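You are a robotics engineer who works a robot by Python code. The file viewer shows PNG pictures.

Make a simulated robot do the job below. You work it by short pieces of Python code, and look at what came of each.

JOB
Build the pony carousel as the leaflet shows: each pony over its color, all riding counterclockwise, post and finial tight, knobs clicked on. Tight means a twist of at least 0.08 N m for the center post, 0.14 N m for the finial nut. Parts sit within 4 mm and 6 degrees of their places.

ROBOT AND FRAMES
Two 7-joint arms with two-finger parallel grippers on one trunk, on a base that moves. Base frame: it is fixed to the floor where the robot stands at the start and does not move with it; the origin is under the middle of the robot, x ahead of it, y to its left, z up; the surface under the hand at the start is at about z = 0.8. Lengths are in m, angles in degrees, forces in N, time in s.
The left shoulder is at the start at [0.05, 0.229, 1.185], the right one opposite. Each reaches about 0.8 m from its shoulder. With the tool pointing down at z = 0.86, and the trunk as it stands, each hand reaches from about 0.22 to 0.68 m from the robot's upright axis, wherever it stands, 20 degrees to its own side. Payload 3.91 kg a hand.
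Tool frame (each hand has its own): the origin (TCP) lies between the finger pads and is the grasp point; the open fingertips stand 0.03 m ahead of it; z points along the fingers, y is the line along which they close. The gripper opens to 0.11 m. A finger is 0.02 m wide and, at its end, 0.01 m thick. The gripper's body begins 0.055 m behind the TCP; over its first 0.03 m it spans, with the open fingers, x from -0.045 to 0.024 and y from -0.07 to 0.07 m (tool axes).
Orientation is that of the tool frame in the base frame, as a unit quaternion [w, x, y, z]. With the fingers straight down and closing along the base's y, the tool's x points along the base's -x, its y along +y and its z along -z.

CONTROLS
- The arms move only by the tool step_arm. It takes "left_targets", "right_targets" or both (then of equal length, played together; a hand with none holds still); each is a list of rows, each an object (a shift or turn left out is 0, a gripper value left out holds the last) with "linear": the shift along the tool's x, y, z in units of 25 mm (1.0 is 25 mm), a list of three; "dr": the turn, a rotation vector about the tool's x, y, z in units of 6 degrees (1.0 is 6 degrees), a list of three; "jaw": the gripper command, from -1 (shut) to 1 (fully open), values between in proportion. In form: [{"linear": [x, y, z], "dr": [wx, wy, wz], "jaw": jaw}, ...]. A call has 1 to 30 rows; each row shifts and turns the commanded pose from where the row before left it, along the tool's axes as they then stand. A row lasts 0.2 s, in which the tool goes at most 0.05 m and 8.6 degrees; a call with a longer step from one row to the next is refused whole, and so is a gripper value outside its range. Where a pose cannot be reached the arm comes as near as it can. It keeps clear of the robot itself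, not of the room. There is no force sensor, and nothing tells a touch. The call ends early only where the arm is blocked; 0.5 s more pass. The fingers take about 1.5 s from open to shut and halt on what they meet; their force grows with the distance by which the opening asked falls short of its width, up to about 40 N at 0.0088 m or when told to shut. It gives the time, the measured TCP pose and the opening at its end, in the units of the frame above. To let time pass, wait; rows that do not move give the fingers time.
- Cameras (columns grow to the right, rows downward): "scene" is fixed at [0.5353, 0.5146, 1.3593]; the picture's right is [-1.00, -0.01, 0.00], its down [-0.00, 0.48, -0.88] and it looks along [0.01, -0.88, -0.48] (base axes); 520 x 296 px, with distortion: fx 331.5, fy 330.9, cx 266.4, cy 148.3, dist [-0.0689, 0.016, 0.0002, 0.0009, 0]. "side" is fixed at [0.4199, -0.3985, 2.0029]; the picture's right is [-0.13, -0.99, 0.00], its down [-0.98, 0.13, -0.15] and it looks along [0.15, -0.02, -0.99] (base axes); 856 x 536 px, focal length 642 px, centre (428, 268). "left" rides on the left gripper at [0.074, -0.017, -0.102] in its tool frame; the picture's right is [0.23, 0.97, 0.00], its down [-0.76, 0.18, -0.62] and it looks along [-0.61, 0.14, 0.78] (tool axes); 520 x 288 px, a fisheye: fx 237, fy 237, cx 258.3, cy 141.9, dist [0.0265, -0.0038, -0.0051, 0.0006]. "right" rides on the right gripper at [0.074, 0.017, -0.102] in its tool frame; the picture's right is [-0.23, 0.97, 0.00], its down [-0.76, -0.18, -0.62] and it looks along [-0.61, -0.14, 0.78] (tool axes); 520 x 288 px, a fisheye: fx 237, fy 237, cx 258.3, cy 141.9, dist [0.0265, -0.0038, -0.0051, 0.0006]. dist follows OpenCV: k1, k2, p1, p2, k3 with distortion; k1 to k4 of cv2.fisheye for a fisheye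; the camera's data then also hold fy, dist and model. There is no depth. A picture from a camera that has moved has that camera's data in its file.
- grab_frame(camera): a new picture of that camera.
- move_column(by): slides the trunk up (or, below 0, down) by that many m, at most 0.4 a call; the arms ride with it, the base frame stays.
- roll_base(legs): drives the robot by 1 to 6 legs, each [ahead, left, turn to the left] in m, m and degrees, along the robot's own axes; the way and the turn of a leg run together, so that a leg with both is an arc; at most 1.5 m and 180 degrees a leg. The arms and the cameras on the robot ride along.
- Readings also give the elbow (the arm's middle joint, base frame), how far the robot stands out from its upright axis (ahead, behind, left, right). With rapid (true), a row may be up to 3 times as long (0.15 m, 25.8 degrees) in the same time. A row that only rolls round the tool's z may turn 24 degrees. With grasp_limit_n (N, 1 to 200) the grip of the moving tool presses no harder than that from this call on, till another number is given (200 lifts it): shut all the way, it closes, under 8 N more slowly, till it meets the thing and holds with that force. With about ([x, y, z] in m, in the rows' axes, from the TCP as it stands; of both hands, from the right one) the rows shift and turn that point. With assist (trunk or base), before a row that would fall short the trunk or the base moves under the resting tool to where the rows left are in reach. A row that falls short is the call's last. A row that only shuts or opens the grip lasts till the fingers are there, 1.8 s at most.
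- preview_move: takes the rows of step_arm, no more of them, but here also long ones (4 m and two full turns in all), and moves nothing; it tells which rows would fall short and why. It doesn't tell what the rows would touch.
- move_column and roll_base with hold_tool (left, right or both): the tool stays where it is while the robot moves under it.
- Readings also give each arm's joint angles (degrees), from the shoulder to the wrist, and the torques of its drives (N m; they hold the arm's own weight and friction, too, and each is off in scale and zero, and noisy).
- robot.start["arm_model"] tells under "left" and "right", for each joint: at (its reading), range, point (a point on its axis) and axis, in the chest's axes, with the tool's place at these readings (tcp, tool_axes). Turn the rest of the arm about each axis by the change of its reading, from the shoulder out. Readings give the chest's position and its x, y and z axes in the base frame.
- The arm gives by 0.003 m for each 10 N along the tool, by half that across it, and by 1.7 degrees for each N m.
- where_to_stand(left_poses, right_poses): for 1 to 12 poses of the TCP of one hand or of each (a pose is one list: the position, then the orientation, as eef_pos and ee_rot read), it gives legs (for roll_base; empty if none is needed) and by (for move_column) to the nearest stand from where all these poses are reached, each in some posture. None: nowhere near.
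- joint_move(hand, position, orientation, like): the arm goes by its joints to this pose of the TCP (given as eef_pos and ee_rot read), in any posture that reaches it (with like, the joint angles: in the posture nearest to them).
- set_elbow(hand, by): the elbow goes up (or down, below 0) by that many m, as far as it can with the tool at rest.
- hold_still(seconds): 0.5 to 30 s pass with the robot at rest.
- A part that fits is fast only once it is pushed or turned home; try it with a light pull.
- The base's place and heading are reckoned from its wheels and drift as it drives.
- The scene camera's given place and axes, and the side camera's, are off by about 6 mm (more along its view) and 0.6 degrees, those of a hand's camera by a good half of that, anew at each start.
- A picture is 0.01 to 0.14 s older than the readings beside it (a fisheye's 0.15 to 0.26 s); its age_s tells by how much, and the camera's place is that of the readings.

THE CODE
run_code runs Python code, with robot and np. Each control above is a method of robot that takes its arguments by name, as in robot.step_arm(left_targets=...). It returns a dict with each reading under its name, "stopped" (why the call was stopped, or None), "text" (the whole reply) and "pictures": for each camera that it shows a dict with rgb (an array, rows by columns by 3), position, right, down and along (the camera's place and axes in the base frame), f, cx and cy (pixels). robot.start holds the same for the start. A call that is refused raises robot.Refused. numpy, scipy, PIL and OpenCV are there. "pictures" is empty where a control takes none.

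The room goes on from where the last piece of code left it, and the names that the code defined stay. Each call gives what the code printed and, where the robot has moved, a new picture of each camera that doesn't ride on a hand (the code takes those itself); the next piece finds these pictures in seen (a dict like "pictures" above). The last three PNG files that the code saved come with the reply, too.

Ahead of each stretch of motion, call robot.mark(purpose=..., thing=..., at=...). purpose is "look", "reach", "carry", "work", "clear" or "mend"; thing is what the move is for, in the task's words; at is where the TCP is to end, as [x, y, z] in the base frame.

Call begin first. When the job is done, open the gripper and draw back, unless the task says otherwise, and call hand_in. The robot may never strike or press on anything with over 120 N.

Request:
begin()

```text
The code runs in /workdir/runs/start0.
time: 0.0
left_eef_pos: [0.3516, -0.0275, 1.17]
left_ee_rot: [0.0, 0.0, 1.0, 0.0]
left_finger_gap: 0.1099
left_joint angles: [112.7, 10.6, -81.9, 97.2, -66.0, 98.7, -89.9]
left_joint torques: [10.87, 1.56, 6.14, -2.34, 0.03, -0.1, 0.03]
left_elbow: [0.3344, 0.264, 1.3093]
right_eef_pos: [0.3321, -0.4312, 1.1215]
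right_ee_rot: [0.0, 0.0, 1.0, 0.001]
right_finger_gap: 0.1103
right_joint angles: [52.6, 86.7, -26.6, 113.2, -81.1, 114.6, -152.7]
right_joint torques: [6.54, 7.49, 6.79, -0.37, 0.06, 0.02, 0.03]
right_elbow: [0.0819, -0.5359, 1.1816]
trunk travel left (down, up): [-0.405, 0.098]
robot x, y, heading: [-0.0025, -0.0014, 0.0]
stands out: [0.406, 0.295, 0.319, 0.599]
chest position: [-0.0004, 0.0001, 1.185]
chest axes: [[1.0, 0.0, 0.0], [0.0, 1.0, 0.0], [0.0, 0.0, 1.0]]
at 0 s; pictures: scene, side
```

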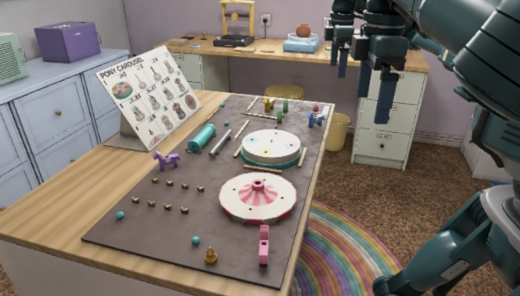

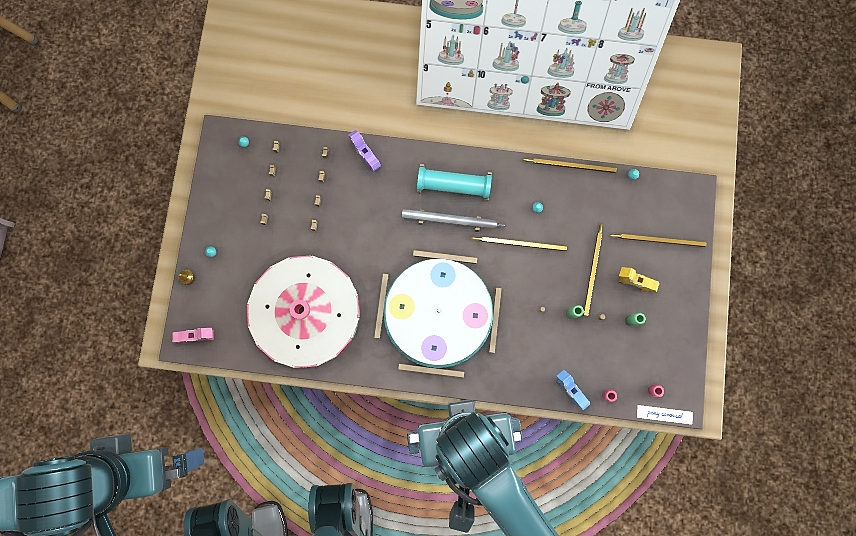

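```python
import cv2, os, pickle
from PIL import Image
print(os.getcwd())
print(robot.start.keys())
P=robot.start['pictures']
for k,v in P.items():
    print(k,{a:(b if a!='rgb' else b.shape) for a,b in v.items()})
print(robot.start['arm_model'])
def save(rgb,name,box=None,s=1):
    im=Image.fromarray(rgb)
    if box: im=im.crop(box)
    im=im.resize((int(im.width*s),int(im.height*s)),Image.LANCZOS)
    im.save(name)
save(P['scene']['rgb'],'a.png',(80,30,220,170),8)
save(P['side']['rgb'],'b.png',(400,0,700,140),5)
save(P['side']['rgb'],'c.png',(130,100,740,450),2.5)
```

```text
/workdir/runs/start0
dict_keys(['stopped', 'text', 'time', 'left_eef_pos', 'left_ee_rot', 'left_finger_gap', 'left_joint angles', 'left_joint torques', 'left_elbow', 'right_eef_pos', 'right_ee_rot', 'right_finger_gap', 'right_joint angles', 'right_joint torques', 'right_elbow', 'trunk travel left (down, up)', 'robot x, y, heading', 'stands out', 'chest position', 'chest axes', 'pictures', 'arm_model'])
scene {'position': array([0.5353, 0.5146, 1.3593]), 'right': array([-1.    , -0.0084,  0.    ]), 'down': array([-0.0041,  0.4831, -0.8756]), 'along': array([ 0.0074, -0.8755, -0.4831]), 'f': 331.5, 'cx': 266.4, 'cy': 148.3, 'fy': 330.9, 'dist': array([-0.0689,  0.016 ,  0.0002,  0.0009,  0.    ]), 'model': 'radial', 'age_s': 0.069, 'rgb': (296, 520, 3)}
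right {'position': array([ 0.258 , -0.415 ,  1.2239]), 'right': array([2.273e-01, 9.738e-01, 1.000e-04]), 'down': array([ 0.7626, -0.178 ,  0.6219]), 'along': array([ 0.6056, -0.1413, -0.7831]), 'f': 237.0, 'cx': 258.3, 'cy': 141.9, 'fy': 237.0, 'dist': array([ 0.0265, -0.0038, -0.0051,  0.0006]), 'model': 'fisheye', 'age_s': 0.196, 'rgb': (288, 520, 3)}
left {'position': array([ 0.2783, -0.0467,  1.2732]), 'right': array([-0.2297,  0.9732,  0.0014]), 'down': array([0.761 , 0.1787, 0.6236]), 'along': array([ 0.6068,  0.1444, -0.7817]), 'f': 237.0, 'cx': 258.3, 'cy': 141.9, 'fy': 237.0, 'dist': array([ 0.0265, -0.0038, -0.0051,  0.0006]), 'model': 'fisheye', 'age_s': 0.239, 'rgb': (288, 520, 3)}
side {'position': array([ 0.4199, -0.3985,  2.0029]), 'right': array([-0.1349, -0.9909,  0.    ]), 'down': array([-0.9792,  0.1333, -0.1531]), 'along': array([ 0.1517, -0.0207, -0.9882]), 'f': 641.8, 'cx': 428.0, 'cy': 268.0, 'age_s': 0.082, 'rgb': (536, 856, 3)}
{'left': {'at': [112.7, 10.63, -81.9, 97.23, -66.02, 98.69, -89.91], 'range': [[-66.0, 170.0], [-23.0, 147.0], [-147.0, 147.0], [2.0, 144.0], [-164.0, 164.0], [-115.0, 115.0], [-172.0, 172.0]], 'point': [[0.05, 0.1646, 0.0], [0.05, 0.229, 0.0], [0.1343, 0.2462, 0.0353], [0.3334, 0.2667, 0.1216], [0.3515, 0.173, 0.1441], [0.3513, -0.0286, 0.1749], [0.3513, -0.0286, 0.1199]], 'axis': [[0.0, -1.0, 0.0], [-0.3859, 0.0, 0.9225], [-0.9067, -0.1844, -0.3793], [0.406, -0.1384, -0.9033], [0.001, 0.9885, -0.151], [1.0, -0.001, -0.0002], [0.0002, 0.0, 1.0]], 'slides': [False, False, False, False, False, False, False], 'tcp': [0.3513, -0.0286, -0.0151], 'tool_axes': [[-1.0, -0.0006, 0.0002], [-0.0006, 1.0, 0.0], [-0.0002, 0.0, -1.0]]}, 'right': {'at': [52.55, 86.74, -26.61, 113.22, -81.08, 114.57, -152.69], 'range': [[-66.0, 170.0],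 [-23.0, 147.0], [-147.0, 147.0], [2.0, 144.0], [-164.0, 164.0], [-115.0, 115.0], [-172.0, 172.0]], 'point': [[0.05, -0.1646, 0.0], [0.05, -0.229, 0.0], [0.0542, -0.3218, -0.0032], [0.082, -0.538, -0.002], [0.1675, -0.5161, 0.0408], [0.3323, -0.431, 0.1257], [0.3323, -0.431, 0.0707]], 'axis': [[0.0, -1.0, 0.0], [-0.608, 0.0, -0.7939], [0.0451, -0.9984, -0.0346], [-0.4363, -0.0508, 0.8984], [0.8081, 0.417, 0.416], [-0.4586, 0.8886, 0.0001], [0.0001, 0.0001, -1.0]], 'slides': [False, False, False, False, False, False, False], 'tcp': [0.3323, -0.431, -0.0643], 'tool_axes': [[-1.0, 0.0002, -0.0001], [0.0002, 1.0, 0.0001], [0.0001, 0.0001, -1.0]]}}
at 0 s; pictures: a.png, b.png, c.png
```

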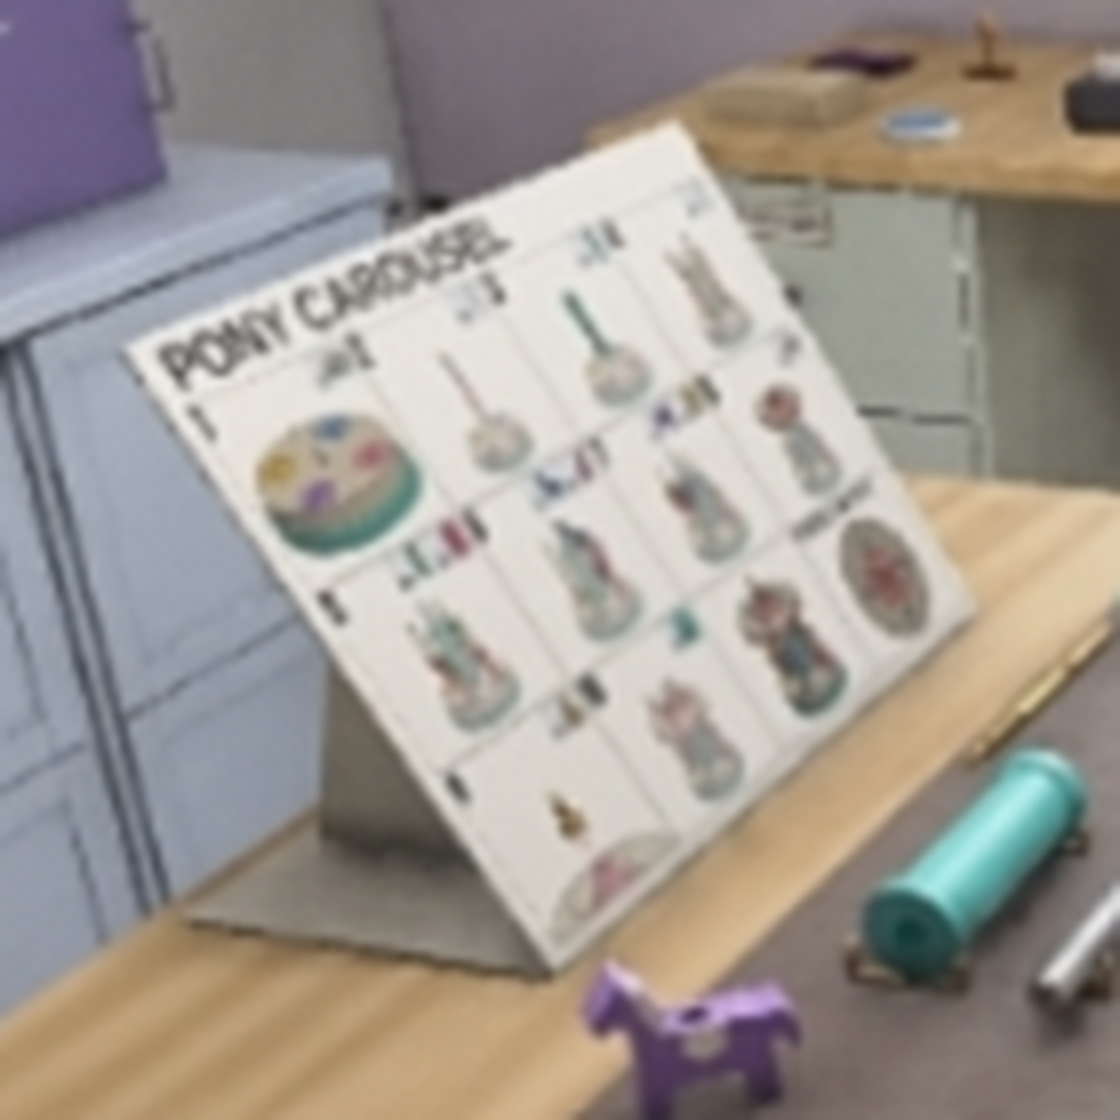

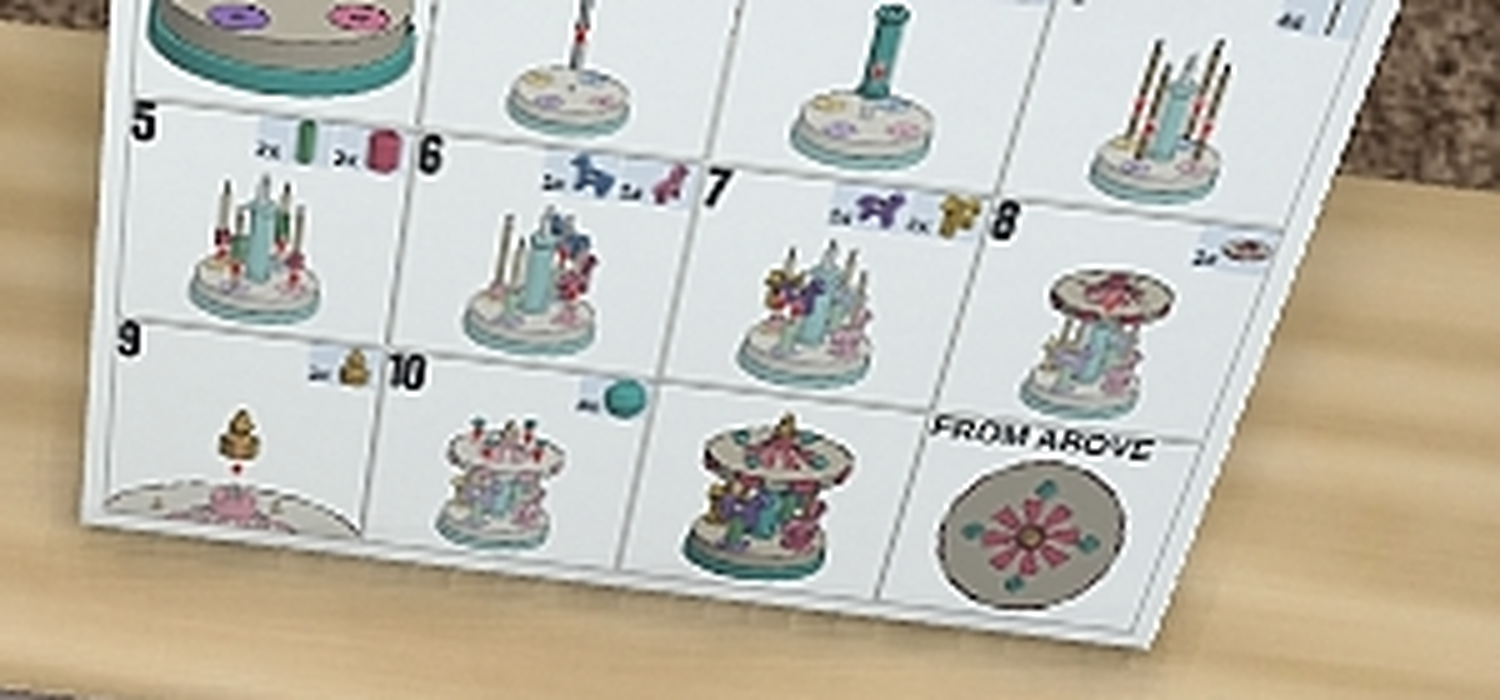

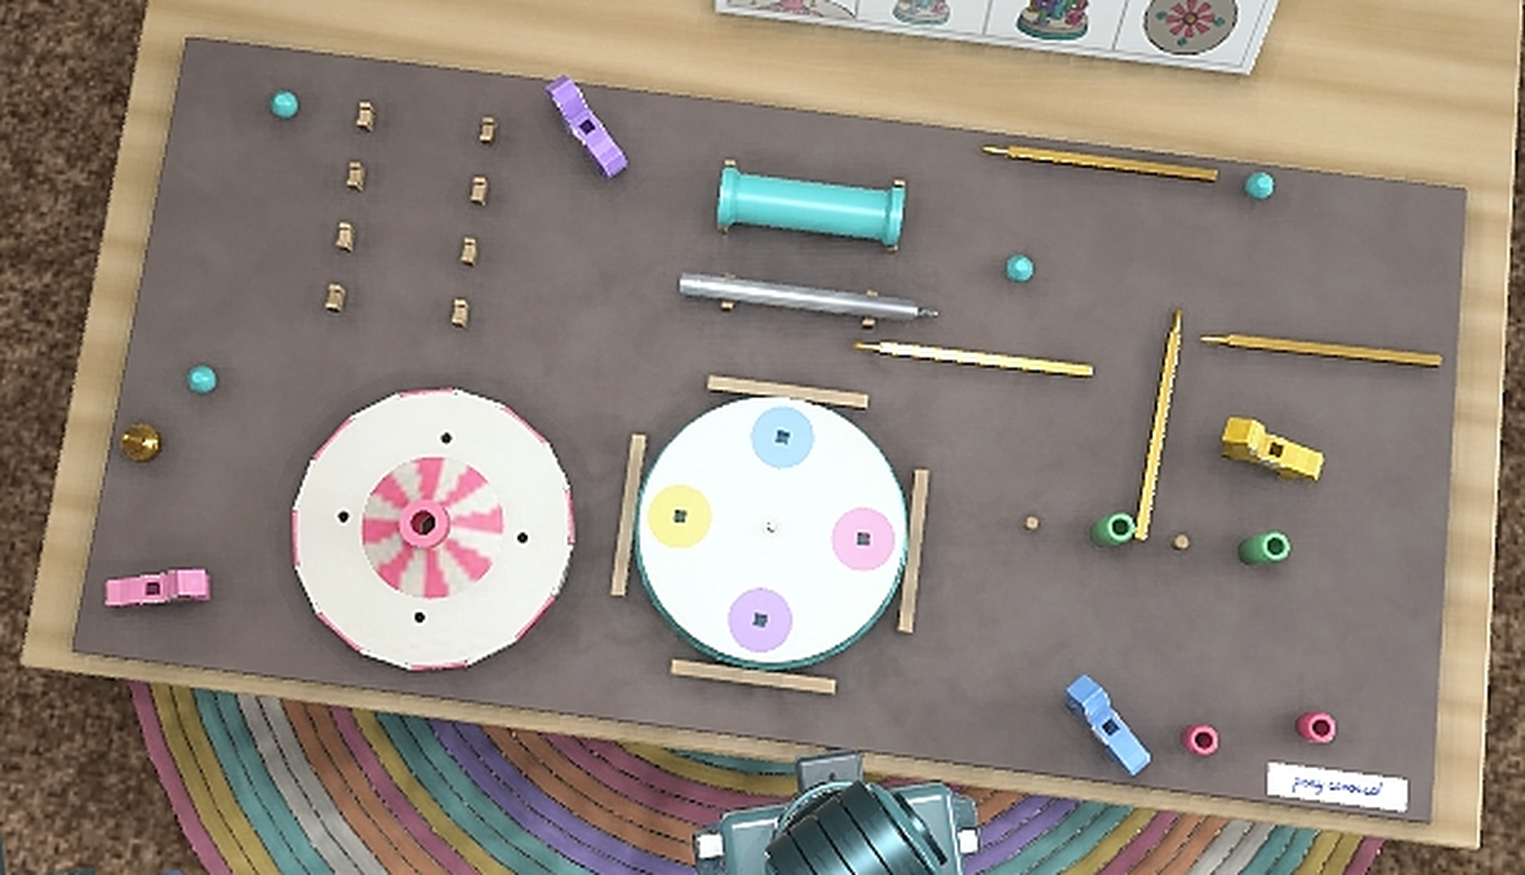

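```python
def grab(c):
    return robot.grab_frame(camera=c)['pictures'][c]
def grabn(c,n=6):
    ps=[grab(c) for i in range(n)]
    p=dict(ps[-1]); p['rgb']=np.clip(np.mean([q['rgb'].astype(float) for q in ps],0)+.5,0,255).astype(np.uint8)
    return p
L0=grabn('left',4);R0=grabn('right',4); SC0=grabn('scene',6); SD0=grabn('side',6)
save(L0['rgb'],'a.png',None,3)
save(R0['rgb'],'b.png',None,3)
save(SC0['rgb'],'c.png',(70,80,350,296),5.5)
print(robot.grab_frame(camera='left')['text'])
```

```text
taken
at 0 s; pictures: a.png, b.png, c.png
```

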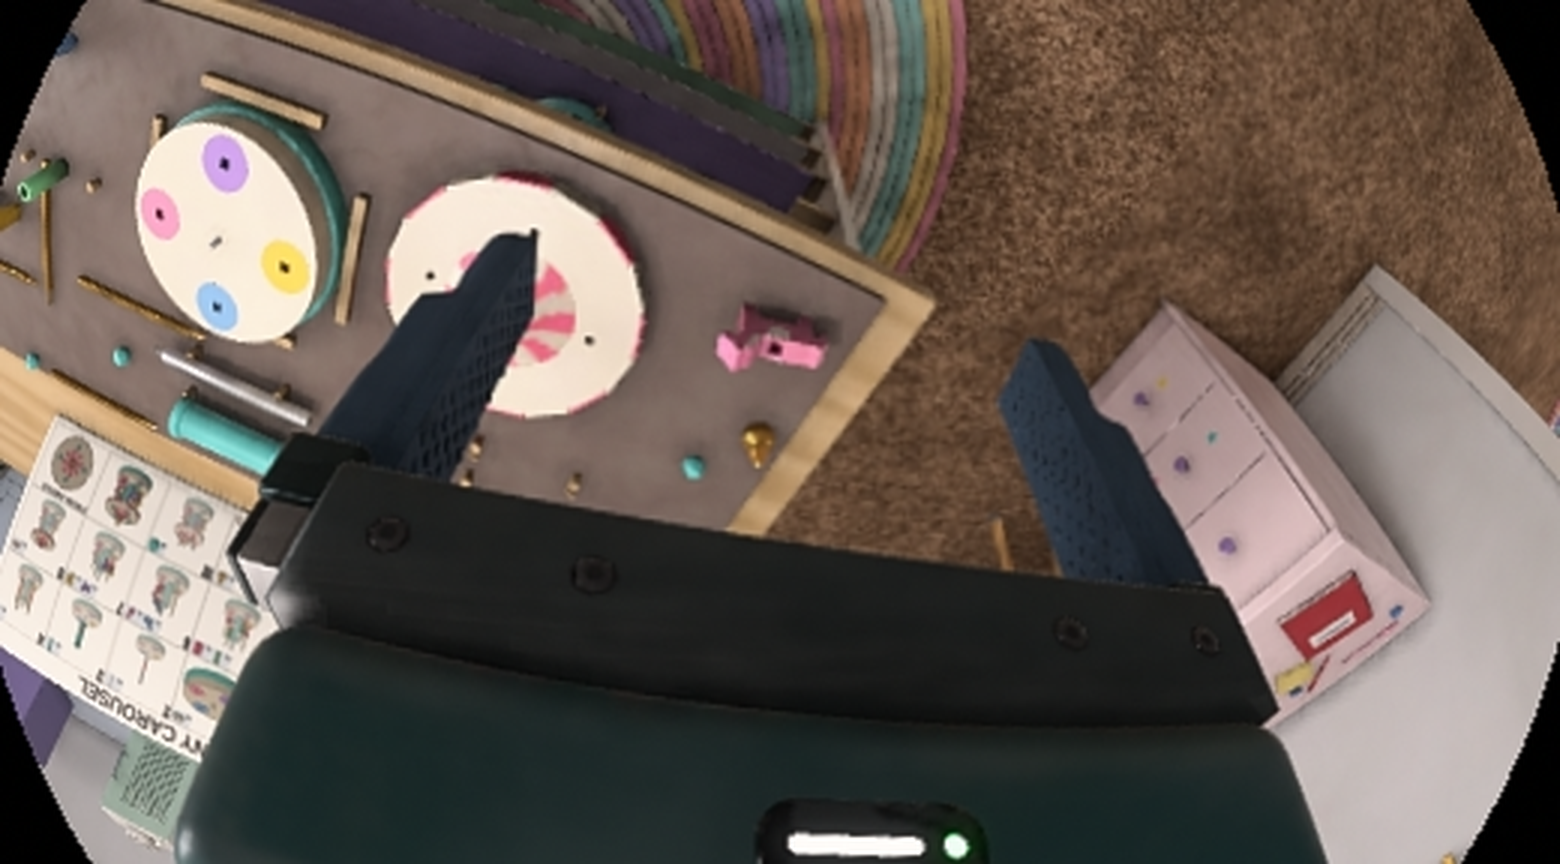

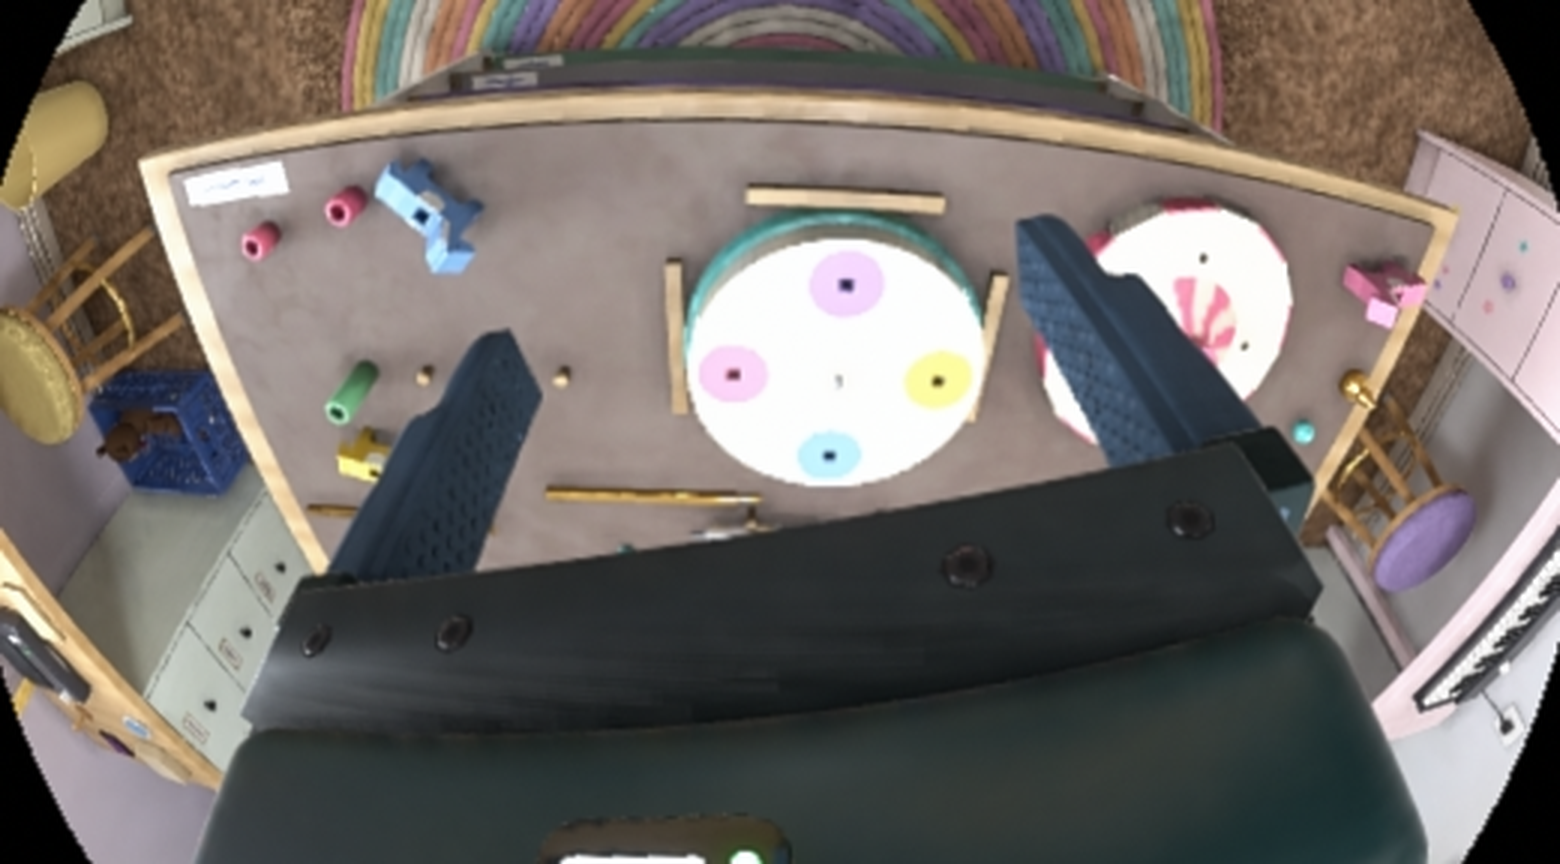

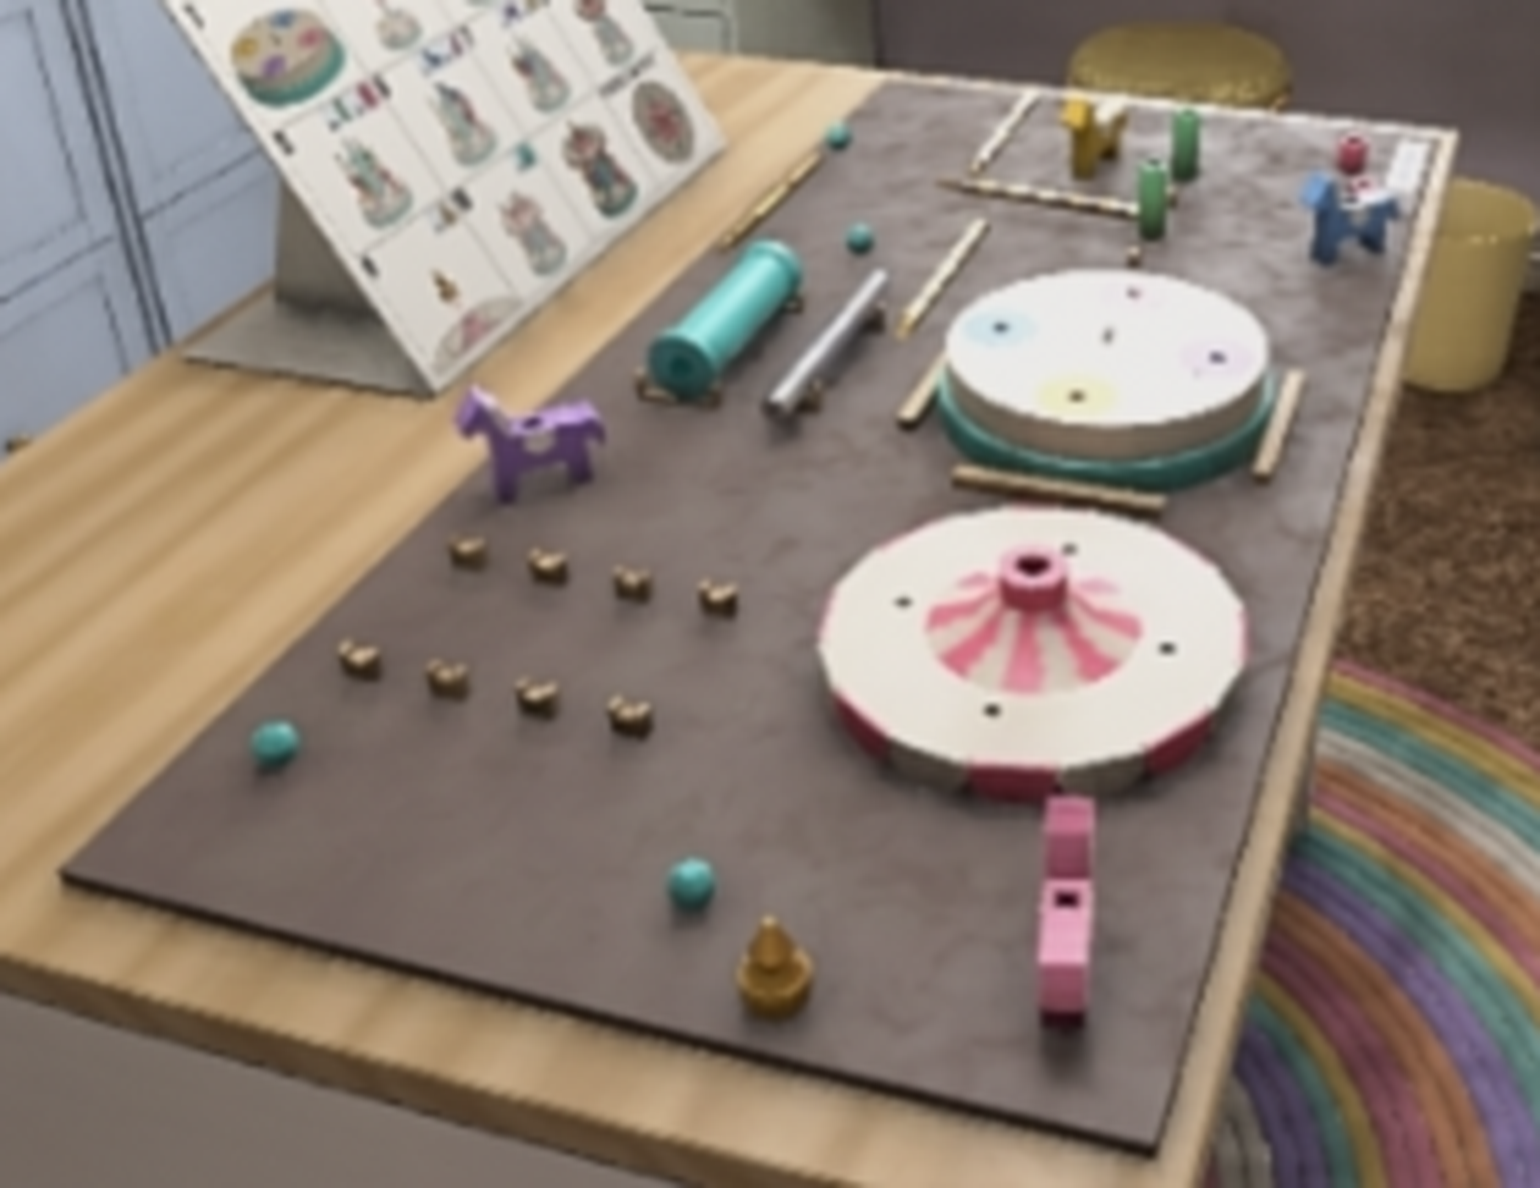

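```python
from scipy.spatial.transform import Rotation as Rot
from scipy.optimize import least_squares
def camR(p): 
    R=np.array([p['right'],p['down'],p['along']]).T
    u,s,vt=np.linalg.svd(R); return u@vt
def Kof(p): return np.array([[p['f'],0,p['cx']],[0,p.get('fy',p['f']),p['cy']],[0,0,1.]])
def proj(p,X):
    X=np.atleast_2d(np.array(X,float)); Xc=(X-p['position'])@camR(p)
    m=p.get('model')
    if m=='fisheye':
        r=np.hypot(Xc[:,0],Xc[:,1]); th=np.arctan2(r,Xc[:,2]); k=p['dist']
        td=th*(1+k[0]*th**2+k[1]*th**4+k[2]*th**6+k[3]*th**8)
        s=td/np.maximum(r,1e-12)
        return np.c_[p['f']*Xc[:,0]*s+p['cx'],p['fy']*Xc[:,1]*s+p['cy']]
    x=Xc[:,0]/Xc[:,2];y=Xc[:,1]/Xc[:,2]
    if m=='radial':
        k1,k2,p1,p2,k3=p['dist']; r2=x*x+y*y; f=1+k1*r2+k2*r2*r2+k3*r2**3
        x,y=x*f+2*p1*x*y+p2*(r2+2*x*x),y*f+p1*(r2+2*y*y)+2*p2*x*y
    return np.c_[p['f']*x+p['cx'],p.get('fy',p['f'])*y+p['cy']]
def ray(p,uv):
    uv=np.atleast_2d(np.array(uv,float)); m=p.get('model')
    x=(uv[:,0]-p['cx'])/p['f']; y=(uv[:,1]-p['cy'])/p.get('fy',p['f'])
    if m=='fisheye':
        td=np.hypot(x,y); th=td.copy(); k=p['dist']
        for i in range(20): th=td/(1+k[0]*th**2+k[1]*th**4+k[2]*th**6+k[3]*th**8)
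        s=np.sin(th)/np.maximum(td,1e-12); d=np.c_[x*s,y*s,np.cos(th)]
    else:
        if m=='radial':
            u=cv2.undistortPoints(uv.reshape(-1,1,2),Kof(p),np.array(p['dist'])).reshape(-1,2); x,y=u[:,0],u[:,1]
        d=np.c_[x,y,np.ones_like(x)]; d/=np.linalg.norm(d,axis=1)[:,None]
    return d@camR(p).T
def onz(p,uv,z):
    d=ray(p,uv); t=(z-p['position'][2])/d[:,2]; return p['position']+d*t[:,None]
def tri(obs):
    A=np.zeros((3,3));b=np.zeros(3)
    for p,uv in obs:
        d=ray(p,uv)[0]; M=np.eye(3)-np.outer(d,d); A+=M;b+=M@p['position']
    X=np.linalg.solve(A,b)
    return X,[np.round(proj(p,X)[0]-np.array(uv),2) for p,uv in obs]
def crop(p,name,box,s,grid=10,pts=None):
    # enlarged crop with ticks in pixel-centre coordinates
    rgb=p['rgb'] if isinstance(p,dict) else p
    x0,y0,x1,y1=box
    M=np.array([[s,0,-s*(x0-.5)-.5],[0,s,-s*(y0-.5)-.5]],float)
    im=cv2.warpAffine(rgb,M,(int((x1-x0)*s),int((y1-y0)*s)),flags=cv2.INTER_CUBIC)
    if grid:
        for x in range(int(np.ceil(x0/grid))*grid,x1,grid):
            X=int(round((x-x0+.5)*s-.5)); cv2.line(im,(X,0),(X,10),(255,255,0),1); cv2.putText(im,str(x),(X-12,22),0,.38,(255,255,0),1)
            for y in range(int(np.ceil(y0/grid))*grid,y1,grid):
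                Y=int(round((y-y0+.5)*s-.5)); cv2.circle(im,(X,Y),1,(255,255,0),-1)
        for y in range(int(np.ceil(y0/grid))*grid,y1,grid):
            Y=int(round((y-y0+.5)*s-.5)); cv2.line(im,(0,Y),(10,Y),(255,255,0),1); cv2.putText(im,str(y),(12,Y+4),0,.38,(255,255,0),1)
    if pts is not None:
        for u,v in pts:
            if np.isfinite(u) and abs(u)<5000 and abs(v)<5000:
                cv2.circle(im,(int(round((u-x0+.5)*s-.5)),int(round((v-y0+.5)*s-.5))),2,(255,0,0),-1)
    if name: Image.fromarray(im).save(name)
    return im
SD0=grabn('side',16); SC0=grabn('scene',16)
crop(SD0,'a.png',(420,10,540,80),13,0)
crop(SD0,'b.png',(520,-5,680,130),9,0)
crop(L0,'c.png',(0,130,100,260),10,0)
```

```text
at 0 s; pictures: a.png, b.png, c.png
```

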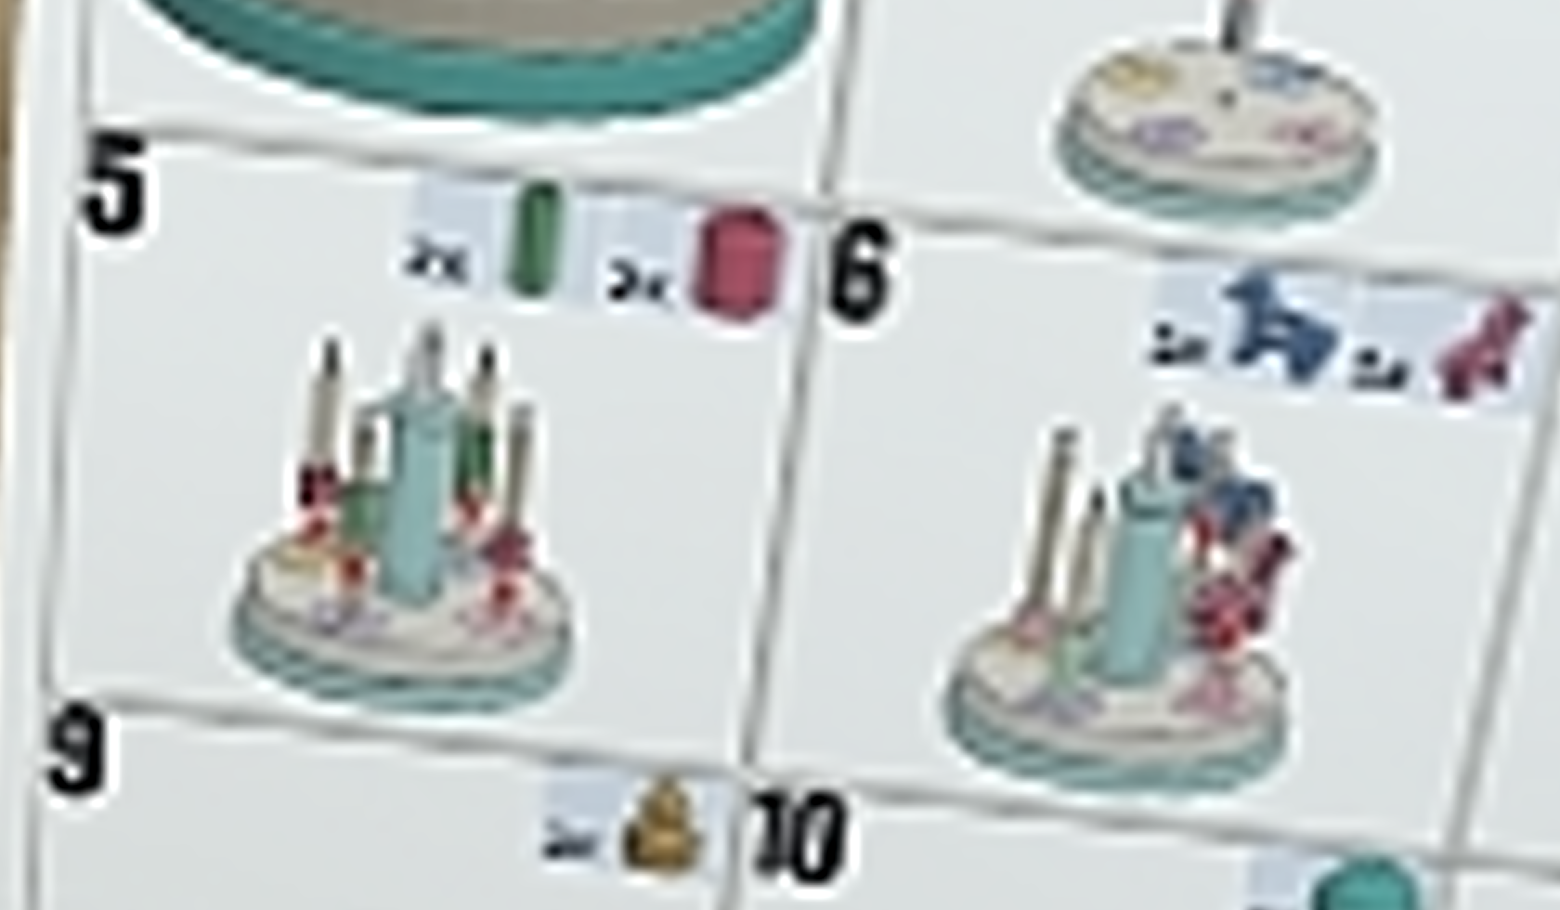

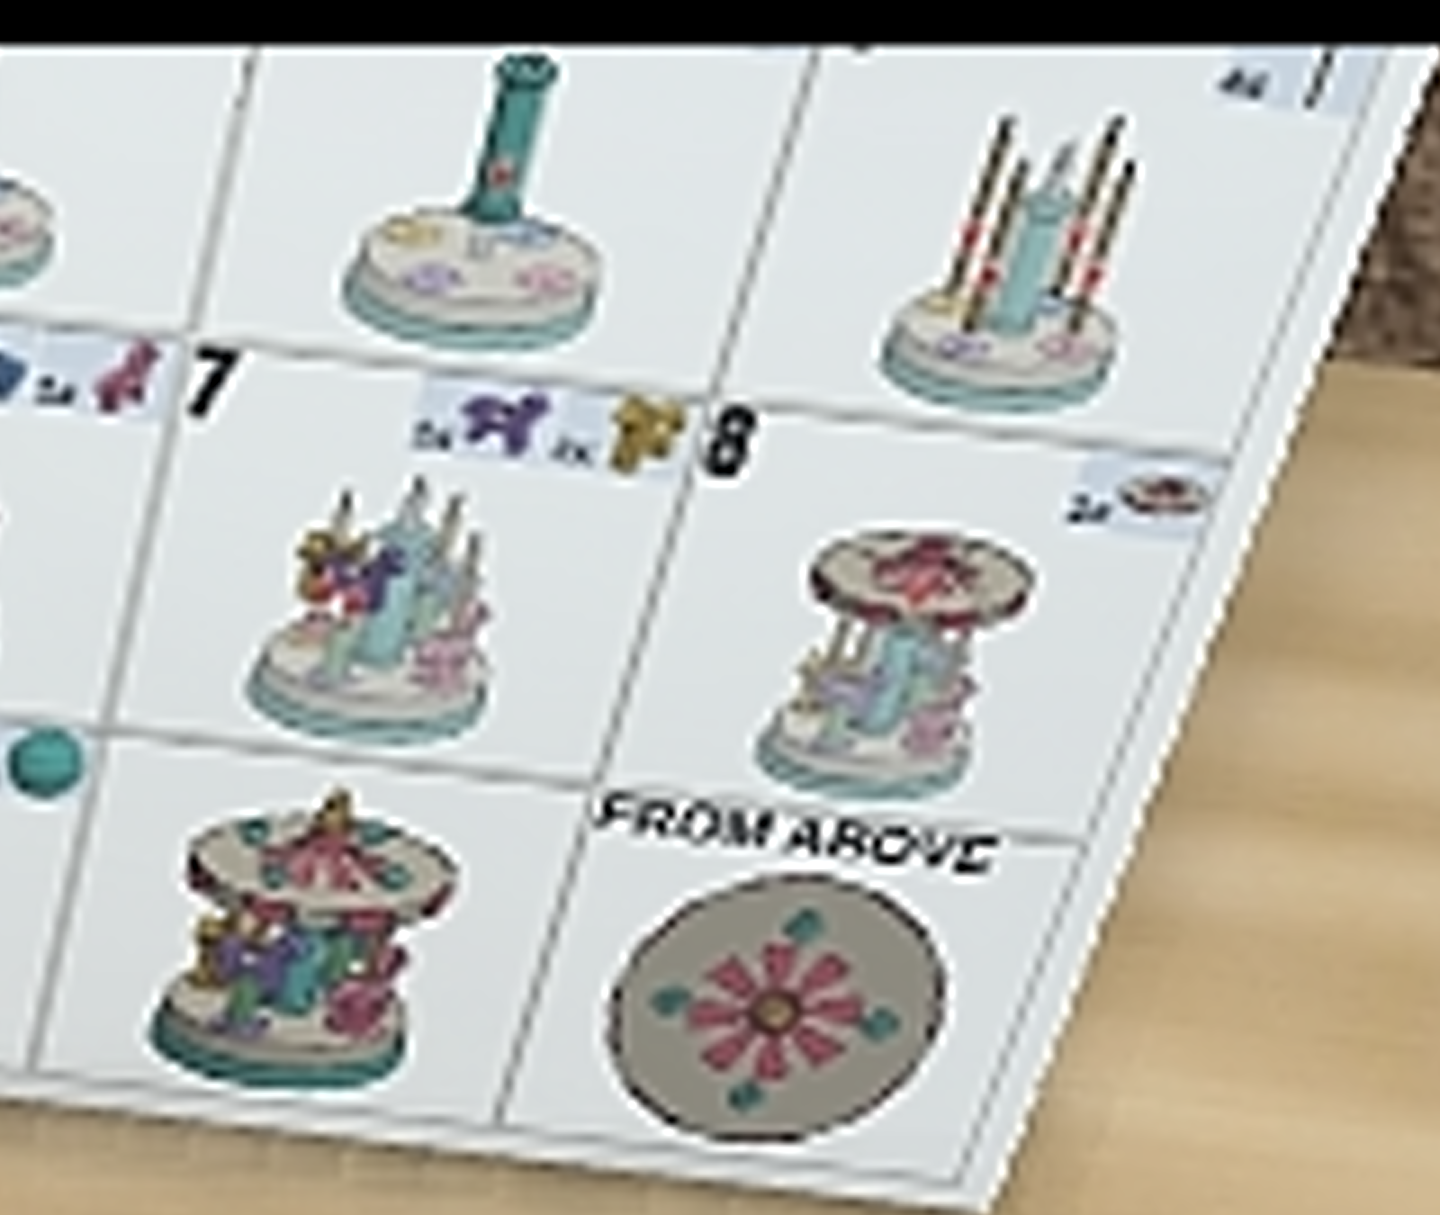

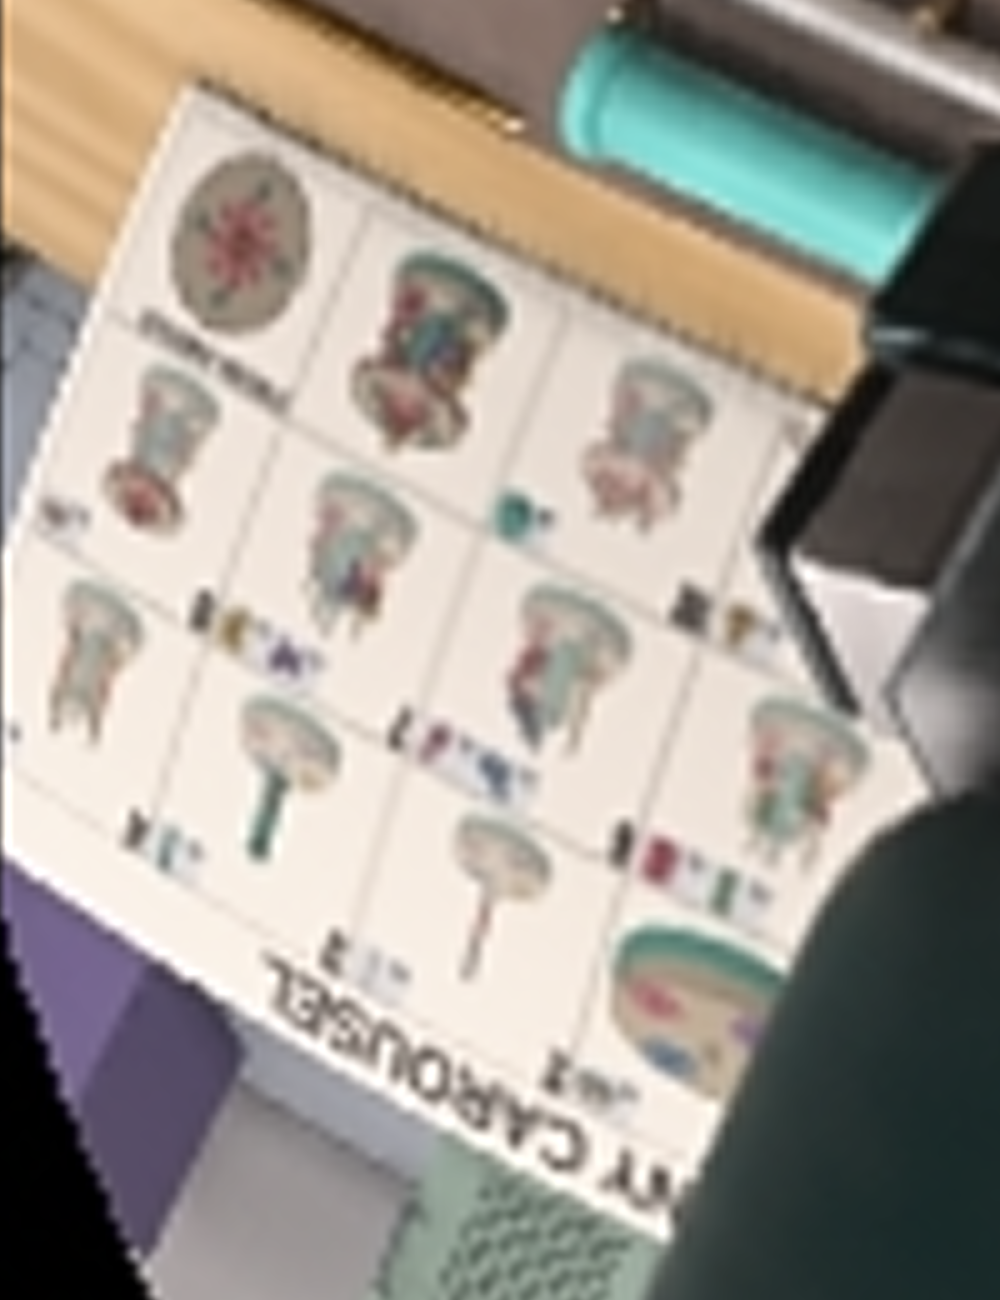

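```python
L0=grabn('left',10);R0=grabn('right',10)
crop(SD0,'a.png',(370,150,580,385),6.2,10)
crop(SD0,'b.png',(510,145,730,430),5,10)
crop(SD0,'c.png',(150,110,400,380),5.4,10)
```

```text
at 0 s; pictures: a.png, b.png, c.png
```

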